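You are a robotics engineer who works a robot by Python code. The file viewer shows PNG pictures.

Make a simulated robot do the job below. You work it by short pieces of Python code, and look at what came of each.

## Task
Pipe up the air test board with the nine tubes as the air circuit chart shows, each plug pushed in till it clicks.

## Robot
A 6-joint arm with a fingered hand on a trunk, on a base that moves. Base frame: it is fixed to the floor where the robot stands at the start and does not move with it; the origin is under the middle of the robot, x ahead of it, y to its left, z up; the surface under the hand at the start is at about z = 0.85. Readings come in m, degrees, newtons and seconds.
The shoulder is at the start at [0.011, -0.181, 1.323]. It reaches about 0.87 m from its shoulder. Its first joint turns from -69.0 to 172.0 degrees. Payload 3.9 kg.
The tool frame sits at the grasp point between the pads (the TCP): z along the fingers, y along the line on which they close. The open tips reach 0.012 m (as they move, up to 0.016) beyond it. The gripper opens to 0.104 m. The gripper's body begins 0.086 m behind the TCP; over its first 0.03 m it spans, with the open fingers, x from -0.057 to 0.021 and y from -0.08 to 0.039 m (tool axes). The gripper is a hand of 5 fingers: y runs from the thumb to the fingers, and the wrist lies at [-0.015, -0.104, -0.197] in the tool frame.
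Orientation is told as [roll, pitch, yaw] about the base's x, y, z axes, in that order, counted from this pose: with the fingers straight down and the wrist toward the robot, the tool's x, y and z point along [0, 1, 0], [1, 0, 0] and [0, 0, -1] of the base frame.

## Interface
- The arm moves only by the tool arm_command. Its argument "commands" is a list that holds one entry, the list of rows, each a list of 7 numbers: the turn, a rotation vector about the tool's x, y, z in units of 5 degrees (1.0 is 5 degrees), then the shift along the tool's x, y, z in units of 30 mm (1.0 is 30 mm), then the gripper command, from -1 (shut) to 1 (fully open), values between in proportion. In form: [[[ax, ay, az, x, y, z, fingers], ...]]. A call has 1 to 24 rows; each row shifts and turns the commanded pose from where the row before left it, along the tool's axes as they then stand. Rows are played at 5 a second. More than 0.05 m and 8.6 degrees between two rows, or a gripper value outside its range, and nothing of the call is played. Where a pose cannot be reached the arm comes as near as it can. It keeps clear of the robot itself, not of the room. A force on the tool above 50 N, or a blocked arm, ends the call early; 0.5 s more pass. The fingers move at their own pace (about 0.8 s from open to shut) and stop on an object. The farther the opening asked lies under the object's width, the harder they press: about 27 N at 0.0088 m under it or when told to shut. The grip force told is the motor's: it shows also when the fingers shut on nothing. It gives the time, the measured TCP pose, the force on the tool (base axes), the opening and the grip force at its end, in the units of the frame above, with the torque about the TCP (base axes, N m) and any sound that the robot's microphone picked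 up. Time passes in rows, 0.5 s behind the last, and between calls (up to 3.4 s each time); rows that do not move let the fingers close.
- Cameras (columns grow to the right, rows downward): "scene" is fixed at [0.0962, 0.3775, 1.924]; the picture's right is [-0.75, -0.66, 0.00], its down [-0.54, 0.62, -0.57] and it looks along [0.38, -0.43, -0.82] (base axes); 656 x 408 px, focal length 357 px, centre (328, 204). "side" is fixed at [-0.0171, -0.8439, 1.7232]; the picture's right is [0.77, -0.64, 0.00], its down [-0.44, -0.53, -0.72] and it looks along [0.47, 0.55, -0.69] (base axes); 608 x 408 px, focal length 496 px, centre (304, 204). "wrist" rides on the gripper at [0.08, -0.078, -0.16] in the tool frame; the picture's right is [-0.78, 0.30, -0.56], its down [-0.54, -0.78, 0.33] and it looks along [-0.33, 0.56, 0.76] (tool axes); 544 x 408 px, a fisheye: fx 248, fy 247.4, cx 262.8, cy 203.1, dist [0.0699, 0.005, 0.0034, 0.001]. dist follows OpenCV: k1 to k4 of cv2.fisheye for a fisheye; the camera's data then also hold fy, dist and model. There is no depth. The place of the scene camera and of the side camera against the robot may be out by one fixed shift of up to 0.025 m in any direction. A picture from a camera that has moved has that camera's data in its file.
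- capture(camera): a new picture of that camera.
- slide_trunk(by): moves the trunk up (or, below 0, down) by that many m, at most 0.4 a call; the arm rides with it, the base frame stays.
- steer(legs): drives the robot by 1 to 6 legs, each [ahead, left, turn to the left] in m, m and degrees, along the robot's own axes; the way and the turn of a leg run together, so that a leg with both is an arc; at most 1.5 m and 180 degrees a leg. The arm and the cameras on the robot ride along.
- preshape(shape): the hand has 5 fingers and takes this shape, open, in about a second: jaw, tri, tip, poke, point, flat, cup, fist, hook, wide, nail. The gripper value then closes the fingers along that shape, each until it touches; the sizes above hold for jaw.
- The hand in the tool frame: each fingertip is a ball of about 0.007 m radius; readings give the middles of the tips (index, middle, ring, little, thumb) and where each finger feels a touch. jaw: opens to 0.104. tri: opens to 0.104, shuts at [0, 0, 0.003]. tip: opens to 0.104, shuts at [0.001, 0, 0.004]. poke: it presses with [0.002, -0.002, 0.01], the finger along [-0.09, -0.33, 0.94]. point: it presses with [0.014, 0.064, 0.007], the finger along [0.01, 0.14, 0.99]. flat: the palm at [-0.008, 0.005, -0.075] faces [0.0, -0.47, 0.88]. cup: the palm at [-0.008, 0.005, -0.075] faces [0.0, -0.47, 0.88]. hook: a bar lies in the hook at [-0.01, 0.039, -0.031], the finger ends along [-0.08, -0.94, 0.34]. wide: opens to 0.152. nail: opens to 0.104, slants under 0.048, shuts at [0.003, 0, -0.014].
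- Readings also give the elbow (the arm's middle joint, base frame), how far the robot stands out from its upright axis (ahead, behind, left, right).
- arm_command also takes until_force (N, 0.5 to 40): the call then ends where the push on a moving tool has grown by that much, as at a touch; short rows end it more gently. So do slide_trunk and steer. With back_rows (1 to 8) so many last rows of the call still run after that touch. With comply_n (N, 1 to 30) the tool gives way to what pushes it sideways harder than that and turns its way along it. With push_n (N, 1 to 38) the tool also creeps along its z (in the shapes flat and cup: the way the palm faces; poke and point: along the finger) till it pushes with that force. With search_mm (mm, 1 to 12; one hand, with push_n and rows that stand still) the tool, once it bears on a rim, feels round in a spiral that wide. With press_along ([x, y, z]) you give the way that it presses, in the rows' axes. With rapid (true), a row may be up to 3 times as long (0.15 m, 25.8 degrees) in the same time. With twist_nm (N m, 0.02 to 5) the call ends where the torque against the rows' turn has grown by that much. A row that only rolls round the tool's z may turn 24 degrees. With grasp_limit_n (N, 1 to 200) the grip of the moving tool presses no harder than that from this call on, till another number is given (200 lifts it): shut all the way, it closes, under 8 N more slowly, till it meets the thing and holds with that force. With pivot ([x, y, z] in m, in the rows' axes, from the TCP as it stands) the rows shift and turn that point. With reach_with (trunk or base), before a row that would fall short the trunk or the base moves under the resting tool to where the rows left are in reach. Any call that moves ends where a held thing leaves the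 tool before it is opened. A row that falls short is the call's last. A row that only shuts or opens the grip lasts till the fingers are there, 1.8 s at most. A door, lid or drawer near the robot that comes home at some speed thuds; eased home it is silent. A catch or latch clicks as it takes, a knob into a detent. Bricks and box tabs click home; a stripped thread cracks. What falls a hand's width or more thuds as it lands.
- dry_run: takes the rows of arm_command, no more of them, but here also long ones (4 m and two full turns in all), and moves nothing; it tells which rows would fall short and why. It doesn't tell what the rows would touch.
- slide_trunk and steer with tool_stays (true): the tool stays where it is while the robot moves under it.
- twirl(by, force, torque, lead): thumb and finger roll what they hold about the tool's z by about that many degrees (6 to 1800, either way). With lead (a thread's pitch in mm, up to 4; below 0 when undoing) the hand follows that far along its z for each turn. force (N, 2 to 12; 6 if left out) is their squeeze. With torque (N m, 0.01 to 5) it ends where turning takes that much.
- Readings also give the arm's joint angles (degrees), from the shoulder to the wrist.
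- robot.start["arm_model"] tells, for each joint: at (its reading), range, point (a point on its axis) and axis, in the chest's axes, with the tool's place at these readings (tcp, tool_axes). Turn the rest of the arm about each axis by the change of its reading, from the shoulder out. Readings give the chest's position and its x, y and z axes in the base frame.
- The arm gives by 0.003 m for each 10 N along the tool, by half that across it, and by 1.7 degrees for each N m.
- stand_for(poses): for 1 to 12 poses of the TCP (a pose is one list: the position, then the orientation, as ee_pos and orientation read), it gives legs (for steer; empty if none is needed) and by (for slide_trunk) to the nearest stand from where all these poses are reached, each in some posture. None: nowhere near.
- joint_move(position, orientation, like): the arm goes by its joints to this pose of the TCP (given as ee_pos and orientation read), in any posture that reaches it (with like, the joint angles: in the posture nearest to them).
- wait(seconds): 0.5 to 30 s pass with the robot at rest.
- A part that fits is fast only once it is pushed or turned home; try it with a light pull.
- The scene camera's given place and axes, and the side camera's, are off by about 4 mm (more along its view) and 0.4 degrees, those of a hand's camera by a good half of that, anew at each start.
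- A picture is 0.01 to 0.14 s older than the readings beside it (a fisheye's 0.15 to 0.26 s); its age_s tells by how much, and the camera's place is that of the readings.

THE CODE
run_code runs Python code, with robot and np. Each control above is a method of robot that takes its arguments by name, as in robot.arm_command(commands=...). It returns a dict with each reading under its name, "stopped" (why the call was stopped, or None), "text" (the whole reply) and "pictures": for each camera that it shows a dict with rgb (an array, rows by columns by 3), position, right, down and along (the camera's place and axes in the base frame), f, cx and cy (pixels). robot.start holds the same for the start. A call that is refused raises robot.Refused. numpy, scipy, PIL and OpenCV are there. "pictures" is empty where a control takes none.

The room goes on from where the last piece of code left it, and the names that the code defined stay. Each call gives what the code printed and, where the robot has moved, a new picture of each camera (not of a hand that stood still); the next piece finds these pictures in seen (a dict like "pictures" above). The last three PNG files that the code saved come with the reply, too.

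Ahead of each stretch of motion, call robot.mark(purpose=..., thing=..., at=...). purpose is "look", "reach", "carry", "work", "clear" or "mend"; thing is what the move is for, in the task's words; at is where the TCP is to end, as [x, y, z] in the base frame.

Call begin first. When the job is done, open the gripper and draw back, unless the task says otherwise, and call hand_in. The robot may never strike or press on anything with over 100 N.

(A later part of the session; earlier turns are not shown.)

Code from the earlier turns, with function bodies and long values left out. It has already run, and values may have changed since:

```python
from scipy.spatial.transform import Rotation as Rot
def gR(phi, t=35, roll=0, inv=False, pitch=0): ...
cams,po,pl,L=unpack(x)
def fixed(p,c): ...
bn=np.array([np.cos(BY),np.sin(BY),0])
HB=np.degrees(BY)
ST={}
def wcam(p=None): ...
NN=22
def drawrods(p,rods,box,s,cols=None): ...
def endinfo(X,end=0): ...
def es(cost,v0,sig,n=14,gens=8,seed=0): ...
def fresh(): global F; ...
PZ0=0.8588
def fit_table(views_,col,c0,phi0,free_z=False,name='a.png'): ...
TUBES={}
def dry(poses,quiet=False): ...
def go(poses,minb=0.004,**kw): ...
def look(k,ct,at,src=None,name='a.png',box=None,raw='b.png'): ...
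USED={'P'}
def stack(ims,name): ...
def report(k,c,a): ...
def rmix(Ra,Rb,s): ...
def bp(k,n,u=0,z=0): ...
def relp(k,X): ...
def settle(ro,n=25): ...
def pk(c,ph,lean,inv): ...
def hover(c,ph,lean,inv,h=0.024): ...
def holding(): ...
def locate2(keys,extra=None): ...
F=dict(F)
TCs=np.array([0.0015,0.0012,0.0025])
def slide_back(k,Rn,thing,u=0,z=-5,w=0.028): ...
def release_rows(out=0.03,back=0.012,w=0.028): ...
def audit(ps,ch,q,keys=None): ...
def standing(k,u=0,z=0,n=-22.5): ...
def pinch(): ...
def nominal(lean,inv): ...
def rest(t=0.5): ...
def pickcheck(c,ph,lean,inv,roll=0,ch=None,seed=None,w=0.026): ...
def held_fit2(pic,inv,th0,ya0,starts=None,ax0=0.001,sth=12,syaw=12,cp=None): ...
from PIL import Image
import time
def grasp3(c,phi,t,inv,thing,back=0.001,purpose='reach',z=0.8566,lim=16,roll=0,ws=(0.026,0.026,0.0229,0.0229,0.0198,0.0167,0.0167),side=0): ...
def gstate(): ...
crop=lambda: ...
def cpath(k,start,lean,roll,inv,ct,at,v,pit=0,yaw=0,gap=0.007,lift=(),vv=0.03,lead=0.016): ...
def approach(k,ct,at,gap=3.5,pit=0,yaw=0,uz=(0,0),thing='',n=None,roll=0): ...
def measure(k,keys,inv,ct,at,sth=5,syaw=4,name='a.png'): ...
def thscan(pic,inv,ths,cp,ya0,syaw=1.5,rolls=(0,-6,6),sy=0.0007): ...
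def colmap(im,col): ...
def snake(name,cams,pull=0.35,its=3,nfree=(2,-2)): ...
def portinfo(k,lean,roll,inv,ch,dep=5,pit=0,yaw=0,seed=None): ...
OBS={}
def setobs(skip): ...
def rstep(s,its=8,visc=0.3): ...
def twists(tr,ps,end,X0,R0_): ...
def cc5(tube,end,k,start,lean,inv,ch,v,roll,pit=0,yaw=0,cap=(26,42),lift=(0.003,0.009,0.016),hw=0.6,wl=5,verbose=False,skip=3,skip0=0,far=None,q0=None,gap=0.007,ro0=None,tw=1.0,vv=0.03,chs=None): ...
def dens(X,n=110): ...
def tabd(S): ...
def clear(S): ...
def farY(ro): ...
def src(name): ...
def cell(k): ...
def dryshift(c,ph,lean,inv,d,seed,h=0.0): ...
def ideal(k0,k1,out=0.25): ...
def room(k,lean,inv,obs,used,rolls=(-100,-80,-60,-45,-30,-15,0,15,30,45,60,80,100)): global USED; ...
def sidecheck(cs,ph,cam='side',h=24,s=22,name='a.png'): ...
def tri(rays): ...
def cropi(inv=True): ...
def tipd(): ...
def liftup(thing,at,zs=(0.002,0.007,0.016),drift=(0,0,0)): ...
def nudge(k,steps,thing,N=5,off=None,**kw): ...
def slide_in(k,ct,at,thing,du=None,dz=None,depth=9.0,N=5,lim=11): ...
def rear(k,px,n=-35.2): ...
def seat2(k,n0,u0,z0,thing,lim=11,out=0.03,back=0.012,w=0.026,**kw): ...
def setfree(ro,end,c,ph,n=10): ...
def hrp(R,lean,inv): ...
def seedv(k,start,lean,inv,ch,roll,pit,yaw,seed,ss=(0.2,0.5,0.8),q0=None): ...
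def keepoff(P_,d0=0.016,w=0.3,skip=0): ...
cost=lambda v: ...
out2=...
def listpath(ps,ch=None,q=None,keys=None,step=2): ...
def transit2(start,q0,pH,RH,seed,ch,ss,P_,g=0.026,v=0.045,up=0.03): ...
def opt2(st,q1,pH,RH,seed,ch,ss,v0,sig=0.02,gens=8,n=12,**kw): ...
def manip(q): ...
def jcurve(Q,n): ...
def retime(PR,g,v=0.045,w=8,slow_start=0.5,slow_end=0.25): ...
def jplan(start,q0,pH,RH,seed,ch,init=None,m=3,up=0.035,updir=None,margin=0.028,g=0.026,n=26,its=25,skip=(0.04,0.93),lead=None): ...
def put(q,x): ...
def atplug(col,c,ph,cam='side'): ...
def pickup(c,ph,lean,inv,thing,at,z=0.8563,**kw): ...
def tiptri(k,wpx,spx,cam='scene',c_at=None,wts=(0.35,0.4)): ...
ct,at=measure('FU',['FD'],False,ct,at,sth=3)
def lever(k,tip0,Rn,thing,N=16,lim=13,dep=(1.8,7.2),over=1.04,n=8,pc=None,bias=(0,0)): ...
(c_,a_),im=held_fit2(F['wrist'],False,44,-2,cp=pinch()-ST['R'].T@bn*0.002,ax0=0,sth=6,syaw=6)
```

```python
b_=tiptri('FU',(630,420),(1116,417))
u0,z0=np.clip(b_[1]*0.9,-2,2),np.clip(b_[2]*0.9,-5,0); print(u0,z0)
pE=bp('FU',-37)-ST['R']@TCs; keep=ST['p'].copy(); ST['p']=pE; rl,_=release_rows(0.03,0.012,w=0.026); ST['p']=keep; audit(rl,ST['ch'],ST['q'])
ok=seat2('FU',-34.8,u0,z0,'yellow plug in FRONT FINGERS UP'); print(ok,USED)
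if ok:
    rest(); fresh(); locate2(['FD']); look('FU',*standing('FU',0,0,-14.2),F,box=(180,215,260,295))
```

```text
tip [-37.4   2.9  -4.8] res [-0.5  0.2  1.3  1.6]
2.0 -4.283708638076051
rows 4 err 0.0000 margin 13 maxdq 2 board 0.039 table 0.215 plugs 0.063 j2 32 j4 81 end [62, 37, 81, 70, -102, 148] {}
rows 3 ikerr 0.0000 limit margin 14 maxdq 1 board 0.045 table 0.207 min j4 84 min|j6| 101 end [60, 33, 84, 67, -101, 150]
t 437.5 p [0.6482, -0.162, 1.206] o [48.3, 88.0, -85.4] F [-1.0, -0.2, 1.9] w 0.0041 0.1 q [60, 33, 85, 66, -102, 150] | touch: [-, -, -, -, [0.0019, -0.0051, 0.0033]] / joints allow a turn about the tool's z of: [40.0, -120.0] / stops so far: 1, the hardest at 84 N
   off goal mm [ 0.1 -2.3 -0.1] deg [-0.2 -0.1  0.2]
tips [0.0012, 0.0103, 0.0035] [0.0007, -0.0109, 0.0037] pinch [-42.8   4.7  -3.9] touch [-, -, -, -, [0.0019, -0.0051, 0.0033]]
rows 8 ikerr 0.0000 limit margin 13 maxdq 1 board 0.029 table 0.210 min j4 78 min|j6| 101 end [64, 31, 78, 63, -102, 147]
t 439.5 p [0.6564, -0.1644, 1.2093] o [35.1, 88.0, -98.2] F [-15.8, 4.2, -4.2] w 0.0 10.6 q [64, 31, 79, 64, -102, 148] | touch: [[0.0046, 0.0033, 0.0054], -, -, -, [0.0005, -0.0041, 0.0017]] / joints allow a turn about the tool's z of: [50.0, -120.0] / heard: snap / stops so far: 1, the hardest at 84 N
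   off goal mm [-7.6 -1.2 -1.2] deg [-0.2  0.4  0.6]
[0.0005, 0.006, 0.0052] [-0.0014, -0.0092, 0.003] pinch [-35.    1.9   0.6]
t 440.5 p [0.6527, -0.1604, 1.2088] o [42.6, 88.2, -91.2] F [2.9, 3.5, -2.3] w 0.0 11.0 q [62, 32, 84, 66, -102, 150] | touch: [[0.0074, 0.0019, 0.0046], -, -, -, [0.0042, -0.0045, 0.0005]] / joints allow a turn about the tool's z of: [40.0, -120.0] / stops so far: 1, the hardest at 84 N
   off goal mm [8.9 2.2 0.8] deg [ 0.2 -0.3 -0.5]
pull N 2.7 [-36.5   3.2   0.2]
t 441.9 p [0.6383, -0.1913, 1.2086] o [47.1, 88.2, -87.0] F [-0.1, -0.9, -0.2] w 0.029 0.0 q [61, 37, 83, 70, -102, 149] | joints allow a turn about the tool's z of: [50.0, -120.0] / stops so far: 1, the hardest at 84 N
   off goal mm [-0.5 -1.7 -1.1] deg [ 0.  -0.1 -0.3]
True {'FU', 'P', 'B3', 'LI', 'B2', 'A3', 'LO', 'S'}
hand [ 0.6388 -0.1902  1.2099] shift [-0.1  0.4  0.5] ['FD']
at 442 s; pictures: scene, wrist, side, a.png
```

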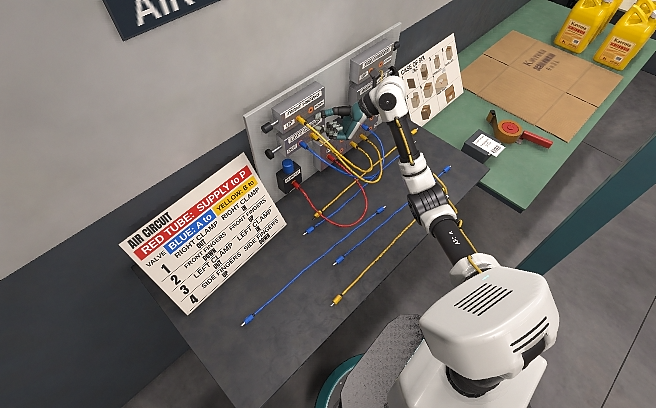

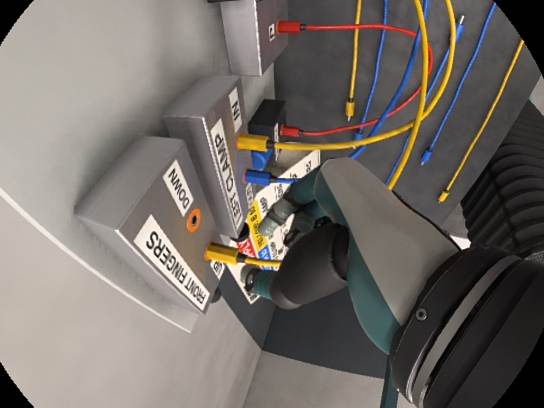

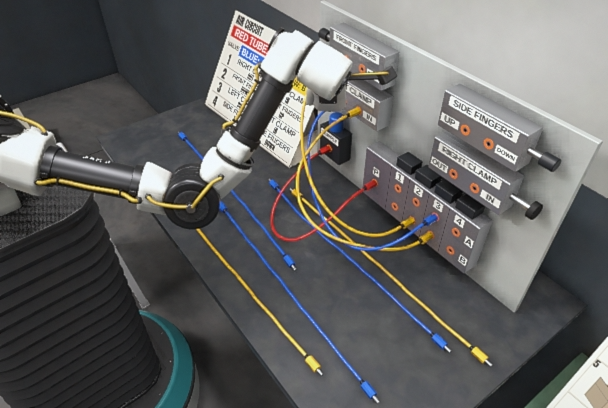

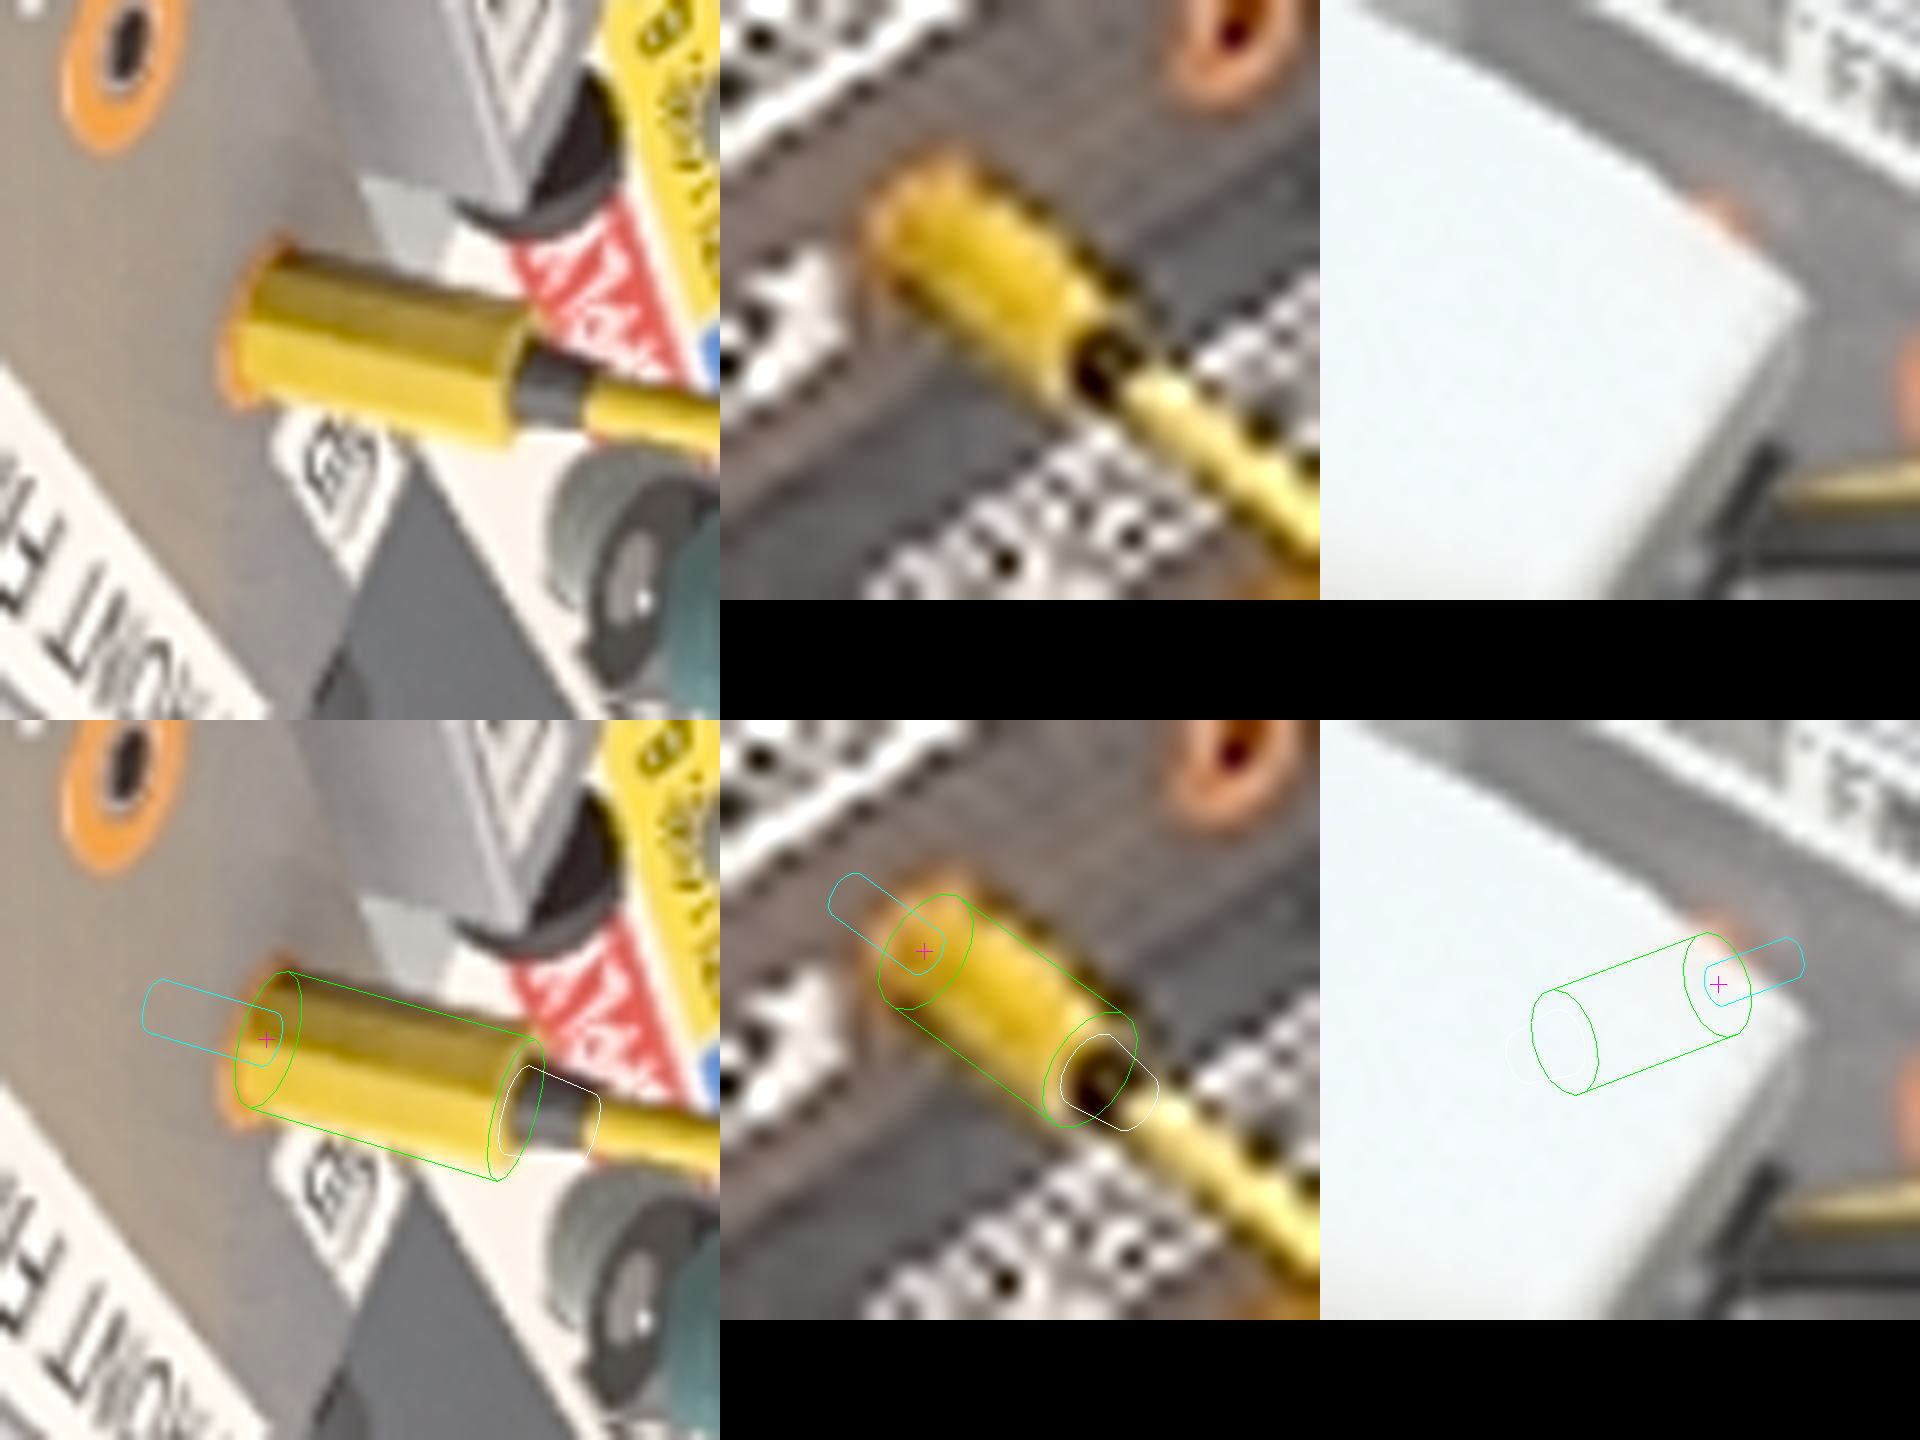

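```python
sc_=fixed(F['scene'],'scene'); sd_=fixed(F['side'],'side'); cams=[sc_,sd_,wcam(F['wrist'])]
ro=out2[1].copy(); ro.hold(0,bp('FU',-13.9),bn); setobs('Y3'); settle(ro,10); TUBES['Y3']=ro
for nm in ('B2','Y2','Y3'): TUBES[nm].X=snake(nm,cams,pull=0.45)
rods=[TUBES[k].X for k in ('Y3','Y2','B2','R')]
a_=drawrods(sd_,rods,(230,60,450,280),4); b_=drawrods(cams[2],rods,(180,0,544,220),4); c_=drawrods(sc_,rods,(270,100,402,232),6)
Image.fromarray(np.hstack([a_,np.vstack([c_,np.zeros((880-792,792,3),np.uint8)])])).save('a.png'); Image.fromarray(b_).save('b.png')
cB,phB=fit_table([sc_,sd_],'b',(0.436,-0.283),-94,name='c.png')
pickcheck(cB,phB,45,True); pickcheck(cB,phB,40,True);
```

```text
B2 max shift 14 mm
Y2 max shift 5 mm
Y3 max shift 23 mm
plug [ 0.4331 -0.2806  0.8588] heading -97.9 [-2.9  2.4 -3.9]
(0.433,-0.281) hd -97 lean 45 roll 0 err 0.000 [3, 14, 106, -30, -73, -3] board 192 table 9 plugs 175 {'R': 0, 'B3': 5}
(0.433,-0.281) hd -97 lean 40 roll 0 err 0.000 [3, 17, 108, -23, -75, -2] board 195 table 10 plugs 175 {'R': 1, 'B3': 6}
at 442 s; pictures: a.png, b.png, c.png
```

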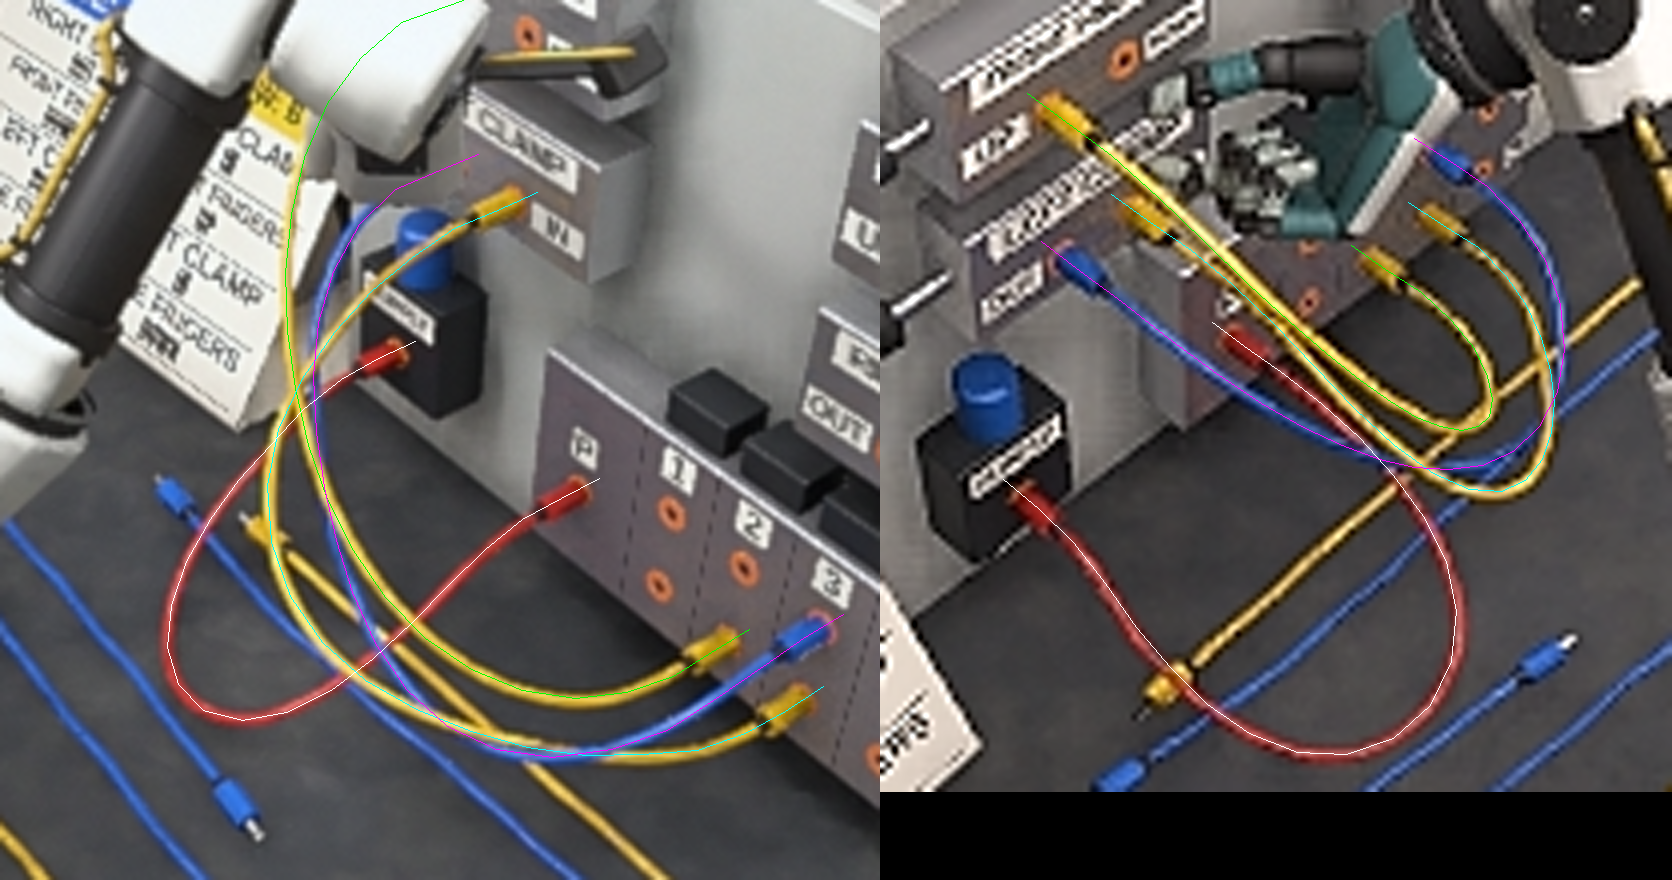

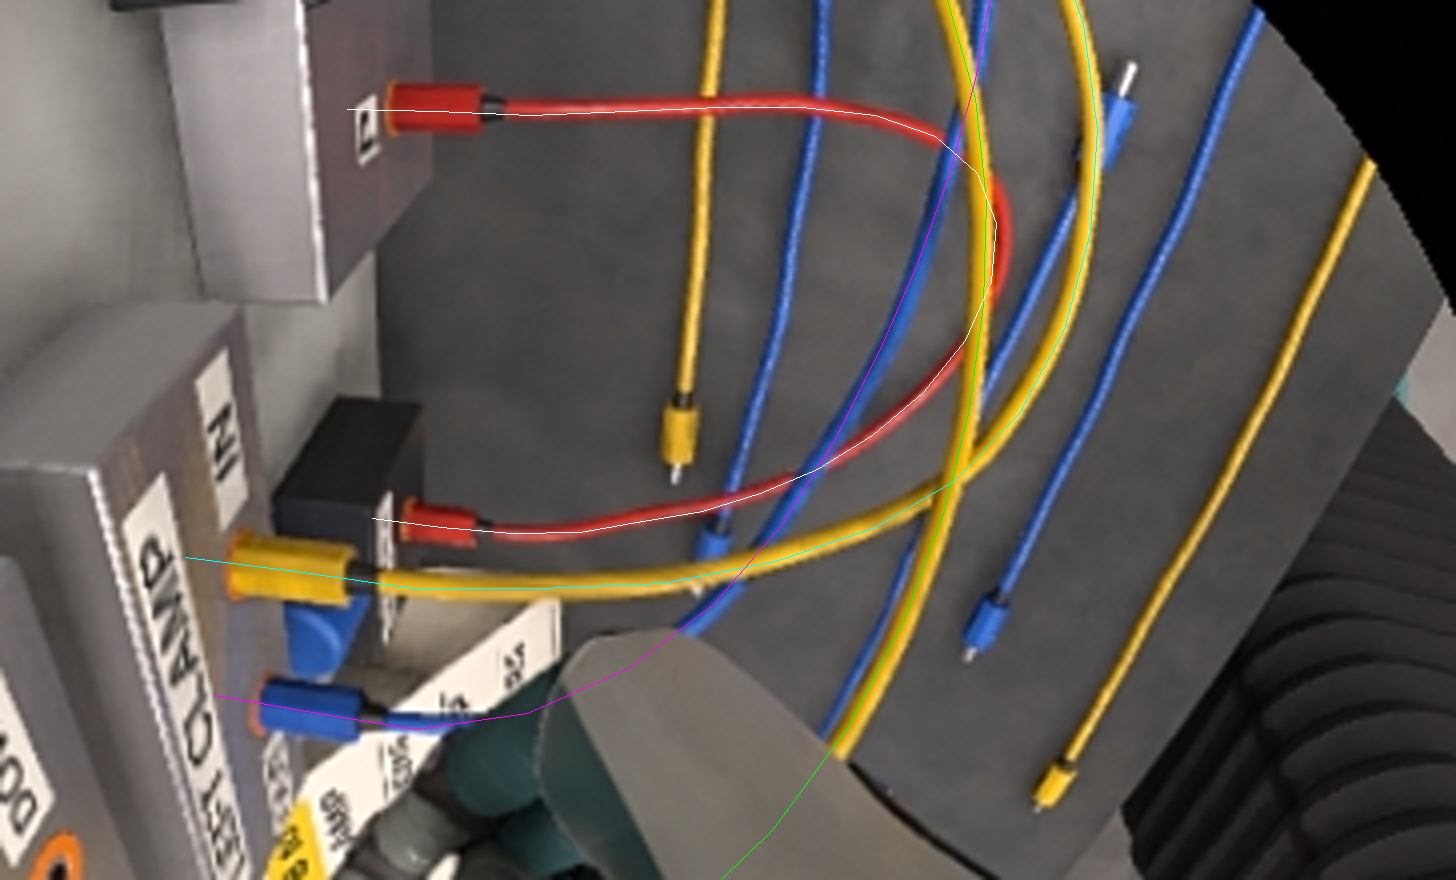

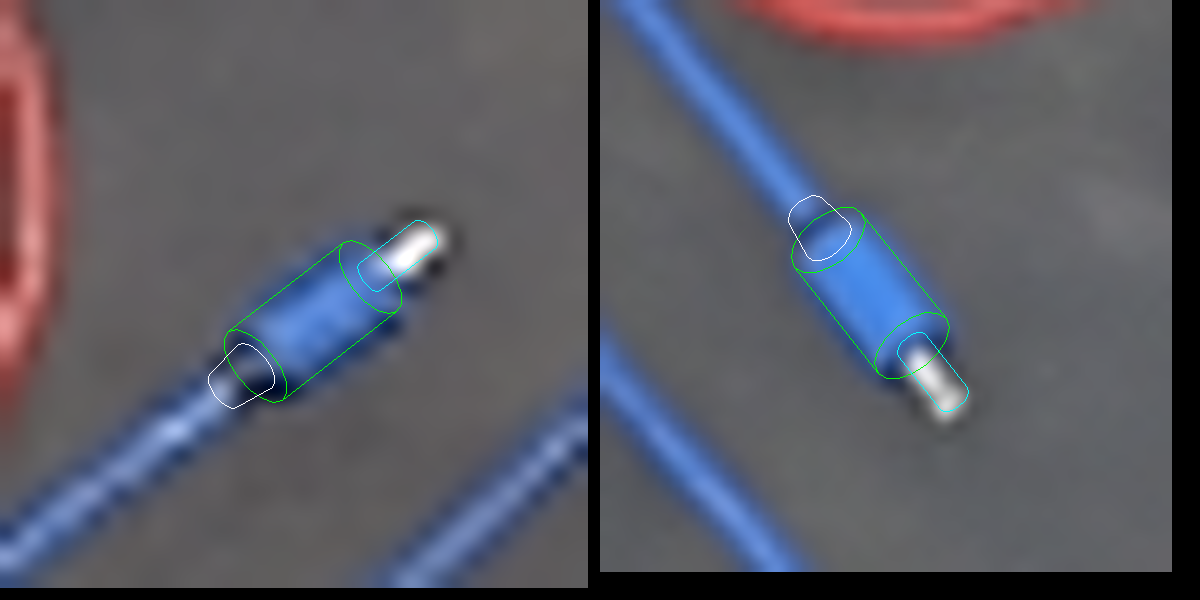

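```python
cB=np.array([0.4328,-0.2815,PZ0]); phB=-98.0; OBS.clear()
ro=TUBES['B3']; X=ro.X.copy(); X[:,0]+=np.linspace(0,1,NN)**2*(cB[0]-X[-2,0]); X[:,1]+=cB[1]-X[-2,1]; ro.X=X; setfree(ro,1,cB,phB); print(endinfo(ro.X,0),endinfo(ro.X,1))
ch_=ST['ch'].copy(); stB=pk(cB[:2],phB,44,True)
def farB(ro):
    e=endinfo(ro.X,0); return (max(0,0.452-e[0])/0.008)**2+(max(0,e[3]-100)/8)**2
cost=lambda v: cc6('B3',1,'A2',stB,44,True,ch_,v,-45,far=farB,skip0=2)
v0=[0.43,-0.41,0.93,-85,-18,8, 0.47,-0.51,1.01,-45,-42,18, 0.60,-0.41,1.035,-10,-47,12]
t_=time.time(); best=es(cost,v0,[0.015,0.02,0.012,6,6,5]*3,n=12,gens=12); print(best[0],best[1].round(3).tolist(),time.time()-t_)
vA2=best[1].copy(); out3=cc6('B3',1,'A2',stB,44,True,ch_,vA2,-45,far=farB,skip0=2,verbose=True)
```

```text
[ 0.4912  0.2855  0.8581 84.9454] [  0.4328  -0.2815   0.8588 -97.9984]
4.013218827878677 [0.412, -0.416, 0.885, -75.044, -16.684, 3.165, 0.483, -0.517, 1.015, -51.981, -33.755, 25.455, 0.617, -0.426, 0.999, -16.547, -47.516, 25.184] 46.05370354652405
cost 4.01 len 0.48 pen 0.00 hook 0.00 (up 0.000 hard 0.16) hand 0.01
 pivot [8, 11, 13, 13, 12, 11, 10, 10, 9, 8, 8, 7, 5, 3, 5, 8, 9, 9, 10, 12, 11, 10] 
 other [1, 1, 1, -2, -7, -10, -14, -16, -19, -21, -22, -23, -25, -26, -23, -20, -18, -17, -20, -24, -28, -30] far end [ 0.452  0.02   0.858 84.822]
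 hand-tube [12, 6, 9, 13, 20, 26, 33, 39, 45, 41, 31, 23, 22, 30, 34, 37, 39, 39, 40] 
 plug-tube [51, 73, 88, 87, 87, 86, 87, 86, 85, 76, 60, 39, 24, 22, 30, 36, 40, 43, 44] 
 tip [225, 223, 220, 223, 222, 215, 209, 201, 191, 182, 170, 153, 130, 102, 73, 46, 28, 28, 25, 21, 15, 4] 
 own tube [53, 52, 50, 49, 48, 47, 46, 46, 45, 44, 42, 43, 45, 46, 46, 46, 46, 45, 44] [('Y2', 15, [-0.07, -0.06, 0.03]), ('B2', 14, [-0.04, -0.01, 0.03])]
rows 22 err 0.0000 margin 34 maxdq 13 board 0.026 table 0.012 plugs 0.039 j2 15 j4 57 end [55, 33, 57, 31, -80, -134] {'R': (2, 0), 'Y2': (5, 4), 'B4': (18, 0)}
at 442 s; pictures: a.png
```

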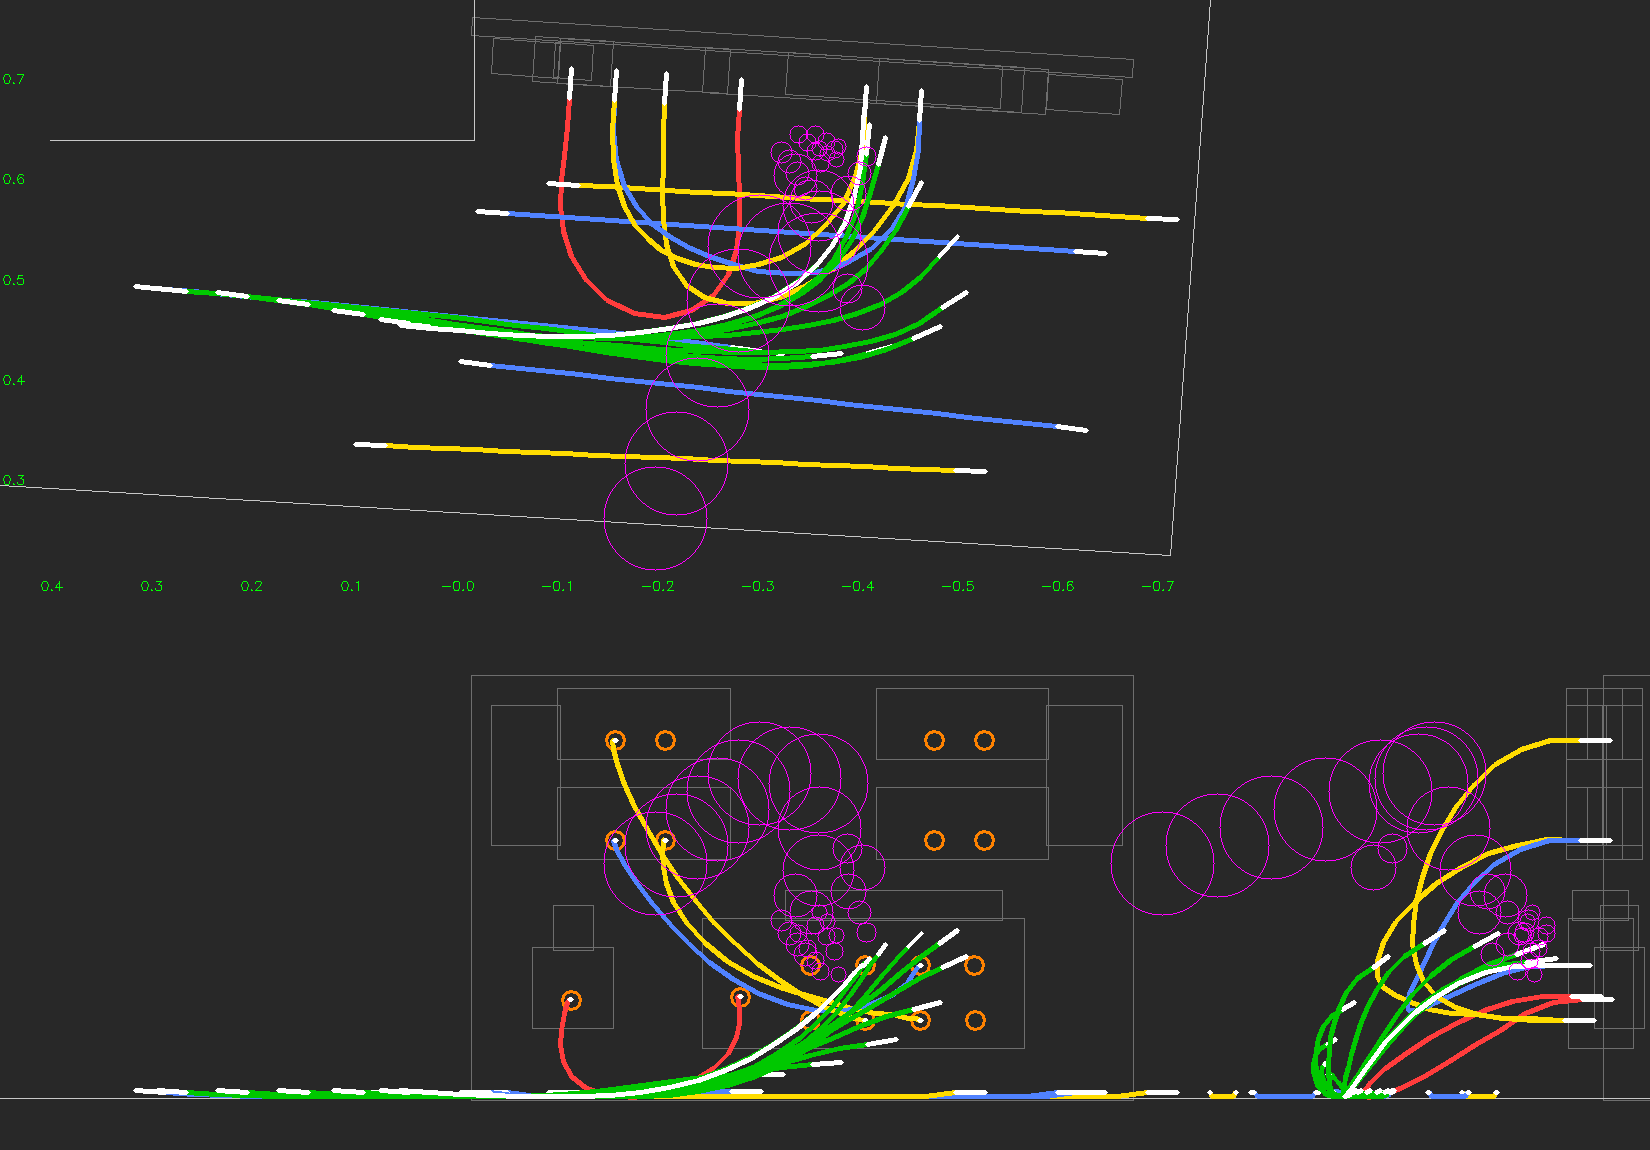

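```python
pH,RH=hover(cB,phB,44,True); stT=(ST['p'].copy(),ST['R'].copy())
psT=jplan(stT,ST['q'],pH,RH,np.array([3,15,0,108,-29,-74,-5.]),ST['ch'],init=[0.55,-0.24,1.17, 0.43,-0.27,1.07, 0.40,-0.28,0.96],updir=np.array([-0.55,-0.2,0.8]),skip=(0.05,0.85)); print(dry(psT))
```

```text
cost 6.53 len 0.44 min manip 0.144
rows 25 err 0.0000 margin 8 maxdq 8 board 0.059 table 0.034 plugs 0.051 j2 16 j4 85 end [5, 16, 110, -27, -78, -5] {'R': (19, 24), 'Y2': (13, 24)}
0 [ 0.631 -0.196  1.203] [59, 38, 85, 68, -102, 145] {'Y3': 20}
2 [ 0.608 -0.212  1.182] [55, 40, 91, 63, -104, 134] {'Y3': 33}
4 [ 0.583 -0.228  1.158] [50, 43, 98, 57, -106, 124] {}
6 [ 0.557 -0.242  1.132] [44, 45, 104, 51, -107, 114] {}
8 [ 0.53  -0.255  1.104] [37, 47, 111, 43, -107, 103] {'Y3': 39}
10 [ 0.502 -0.265  1.072] [29, 47, 116, 34, -107, 93] {'Y3': 39}
12 [ 0.468 -0.273  1.03 ] [19, 46, 122, 22, -107, 82] {'Y3': 37}
14 [ 0.431 -0.278  0.986] [10, 41, 125, 7, -105, 68] {'Y2': 28}
16 [ 0.407 -0.281  0.953] [5, 35, 124, -5, -102, 52] {'Y2': 35}
18 [ 0.4   -0.284  0.933] [3, 30, 123, -12, -97, 35] {'Y2': 31}
20 [ 0.402 -0.285  0.92 ] [2, 25, 120, -18, -91, 18] {'Y2': 28}
22 [ 0.415 -0.285  0.906] [3, 20, 115, -23, -84, 2] {'Y2': 20}
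24 [ 0.433 -0.279  0.886] [5, 16, 110, -27, -78, -5] {'R': 19, 'Y2': 13}
every row is in reach
True
at 442 s; pictures: scene, wrist, side
```

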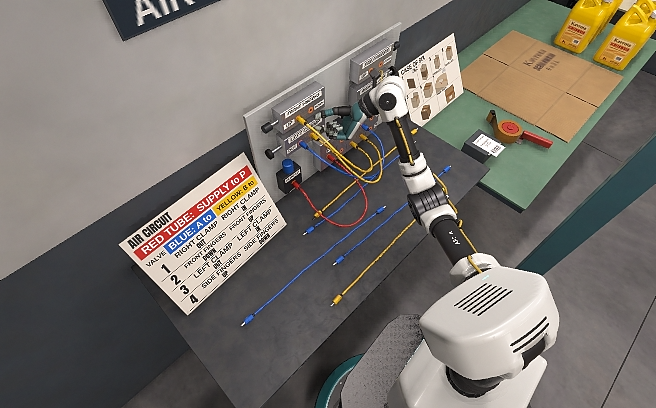

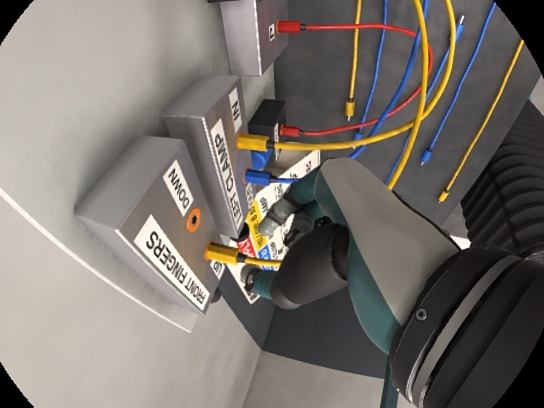

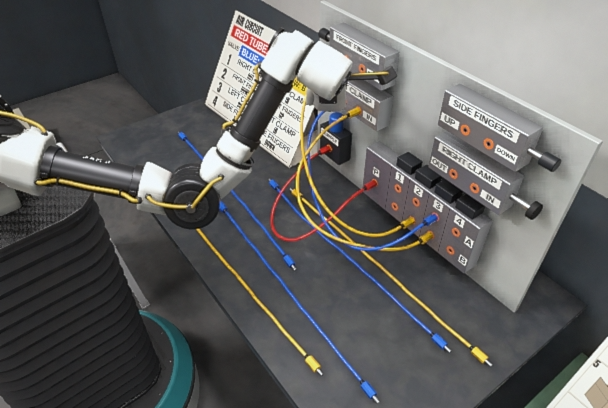

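```python
def fit24(ps,start=None):
    if len(ps)<=24: return ps
    A=[(ST['p'],ST['R'],ps[0][2]) if start is None else (start[0],start[1],ps[0][2])]+list(ps); out=[]
    for x in np.linspace(0,len(ps),25)[1:]:
        i=min(int(x),len(ps)-1); f=x-i; out.append((A[i][0]*(1-f)+A[i+1][0]*f,rmix(A[i][1],A[i+1][1],f),A[i+1][2]))
    B=[A[0]]+out; da=max(np.degrees(Rot.from_matrix(a[1].T@b[1]).magnitude()) for a,b in zip(B[:-1],B[1:])); dp=max(np.linalg.norm(a[0]-b[0]) for a,b in zip(B[:-1],B[1:]))
    return out if da<8.55 and dp<0.0495 else ps
psT=fit24(psT); print(len(psT))
robot.mark(purpose='reach',thing='blue tube plug for valve 2 A',at=pH.tolist())
r=go(psT)
if r: cW,phW,X_=atplug('b',cB,phB,'side')
```

```text
24
rows 24 ikerr 0.0000 limit margin 8 maxdq 9 board 0.060 table 0.034 min j4 85 min|j6| 78 end [5, 16, 110, -27, -78, -5]
t 448.1 p [0.4319, -0.2801, 0.8865] o [-43.9, -0.2, -8.0] F [-0.6, -0.8, -0.1] w 0.0281 0.1 q [5, 16, 110, -28, -78, -6] | joints allow a turn about the tool's z of: [120.0, -80.0] / stops so far: 1, the hardest at 84 N
   off goal mm [-1.2 -0.7  0.8] deg [ 0.1 -0.2  0. ]
plug [ 0.4306 -0.2775  0.8588] heading -98.6 [-2.2  4.  -0.6]
refined [ 0.4306 -0.2775  0.8588] heading -99.0 [-0.  -0.  -0.5  0.8 -0.7  0. ] cost 0.10
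tri [ 0.432  -0.281   0.8573] [0.4, 1.4]
at 449 s; pictures: scene, wrist, side, b.png, a.png
```

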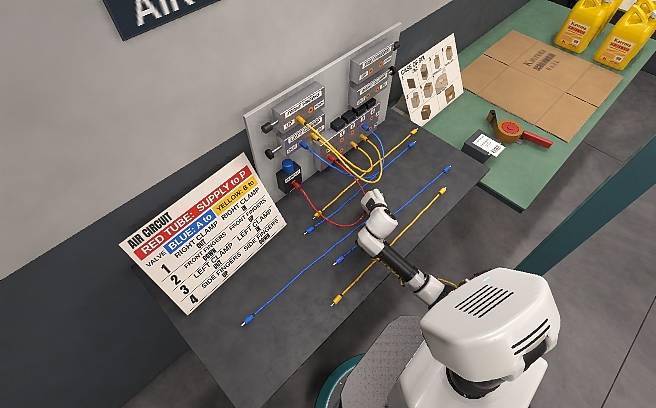

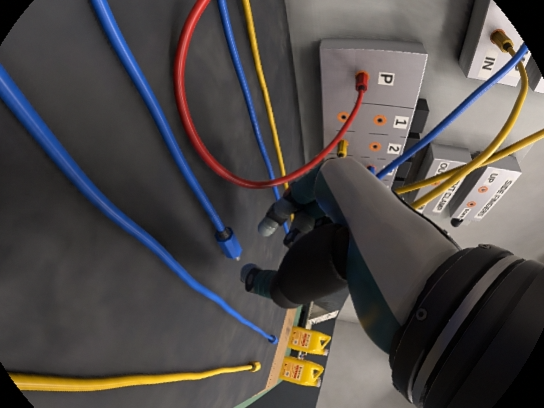

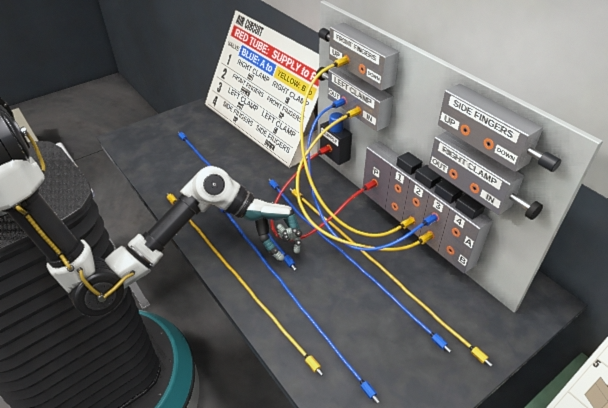

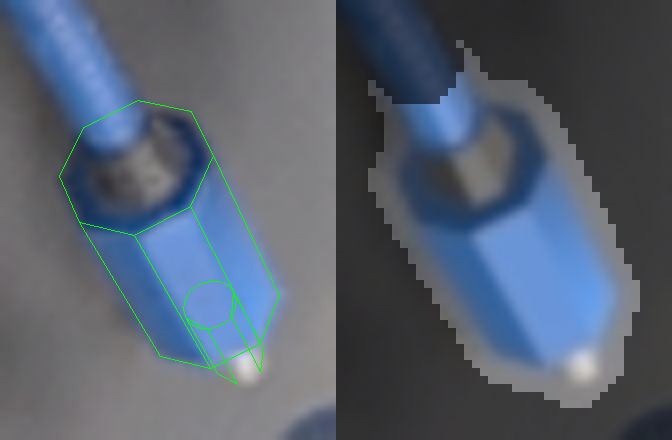

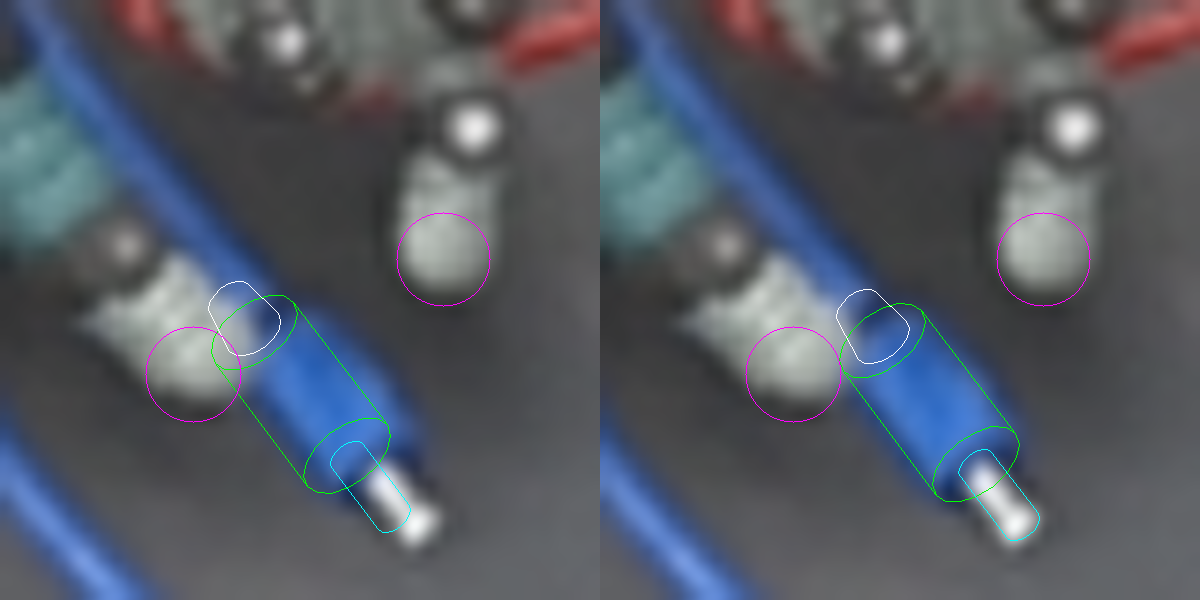

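```python
def pickup(c,ph,lean,inv,thing,at,z=0.8563,drift=(0,0,0),**kw):
    r=grasp3(c,ph,lean,inv,thing,z=z,**kw)
    if not r or r['stopped']: return False
    gstate(); Fz=r['wrist_force'][2]
    if not (23.5<tipd()<32 and Fz<11): print('grasp odd'); return False
    r=liftup(thing,at,drift=drift)
    return 24.0<tipd()<28 and not r['stopped']
def arrive(k,lean,roll,inv,v,pit,yaw,keys,gap=0.007,lim=19,vv=0.03):
    global ct,at
    ct,at=nominal(lean,inv); ps=fit24(cpath(k,(ST['p'],ST['R']),lean,roll,inv,ct,at,v,pit,yaw,gap=gap,vv=vv))
    r=go(ps,grasp_limit_n=lim); gstate()
    if r and holding():
        rest(); fresh(); gstate(); locate2(keys)
        (ct,at),im=held_fit2(F['wrist'],inv,lean,0,cp=pinch()); stack([im],'b.png'); report(k,ct,at); look(k,ct,at,F)
    return r
cB=np.array([0.4322,-0.2815,PZ0]); phB=-98.7
ok=pickup(cB,phB,44,True,'blue tube plug to valve 2 A',po['A2']-bn*0.035,z=0.8558,drift=(-0.2,-0.6,0)); print(ok)
if ok: r=arrive('A2',44,-50,True,vA2,3,0,['A1','B1','A2','A4','B4'],gap=0.006)
```

```text
rows 7 ikerr 0.0000 limit margin 35 maxdq 2 board 0.193 table 0.007 min j4 105 min|j6| 73 end [4, 14, 105, -30, -73, -3]
t 450.8 p [0.4343, -0.2769, 0.8607] o [-44.4, -0.4, -8.4] F [-0.1, 0.6, 4.9] w 0.0152 3.9 q [4, 13, 106, -31, -73, -3] | mean force: [0.16, -0.2, 4.07] / touch: [[0.0019, 0.0098, 0.0065], -, -, -, [0.0005, -0.007, 0.0026]] / joints allow a turn about the tool's z of: [130.0, -80.0] / stops so far: 1, the hardest at 84 N
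   off goal mm [2.1 1.5 2. ] deg [-0.5 -0.3  0.3]
tips [0.0018, 0.0112, 0.0024] [0.0003, -0.0133, 0.0017]
t 450.8 w 15.2 g 3.9 tips 24.5 [ 1.8 11.2  2.4] [  0.3 -13.3   1.7] [[0.0019, 0.0098, 0.0065], -, -, -, [0.0005, -0.007, 0.0026]]
t 452.2 p [0.4317, -0.2858, 0.8757] o [-44.3, 0.2, -8.3] F [0.4, 0.6, -0.1] w 0.013 4.5 q [4, 16, 108, -28, -76, -4] | touch: [[0.0011, 0.0081, 0.0044], -, -, -, [0.0003, -0.0074, 0.0026]] / joints allow a turn about the tool's z of: [120.0, -80.0] / stops so far: 1, the hardest at 84 N
   off goal mm [-0.  -1.1 -1. ] deg [0.2 0.6 0.1]
t 452.2 w 13.0 g 4.5 tips 26.0 [ 0.6 12.7  3.3] [  0.3 -13.3   1.7] [[0.0011, 0.0081, 0.0044], -, -, -, [0.0003, -0.0074, 0.0026]]
True
rows 19 ikerr 0.0000 limit margin 35 maxdq 13 board 0.027 table 0.025 min j4 62 min|j6| 53 end [51, 32, 62, 27, -76, -133]
t 456.5 p [0.6427, -0.4117, 0.9819] o [-48.6, 49.7, 82.5] F [-5.1, 1.0, -0.7] w 0.0121 13.3 q [50, 32, 62, 27, -76, -133] | touch: [[0.0012, 0.0083, 0.0043], -, -, -, [0.0009, -0.0077, 0.0029]] / joints allow a turn about the tool's z of: [90.0, -60.0] / stops so far: 1, the hardest at 84 N
   off goal mm [-0.  -1.9 -2.2] deg [ 0.2  0.  -0.3]
t 456.5 w 12.1 g 13.3 tips 25.4 [ 1.9 13.   4.4] [  1.7 -12.4   1.9] [[0.0012, 0.0083, 0.0043], -, -, -, [0.0009, -0.0077, 0.0029]]
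t 457.0 w 11.1 g 19.1 tips 24.1 [ 1.9 13.   4.4] [  1.7 -11.1   2.9] [[0.0006, 0.0073, 0.0037], -, -, -, [0.0015, -0.0068, 0.0035]]
hand [ 0.6433 -0.4119  0.9826] shift [0.4 0.  0.9] ['A4', 'B4']
held [ 0.7  0.6  5.4 43.2 -3.7 44.9] cost 0.081 [(1.0, 43.1, -4.4), (1.01, 43.6, -3.4), (1.01, 43.5, -3.3), (1.02, 42.7, -3.8)]
tip (n,u,z) mm [-3.7 -3.5 -2.3] pitch 6.3 yaw -2.1
at 457 s; pictures: scene, wrist, side, b.png, a.png
```

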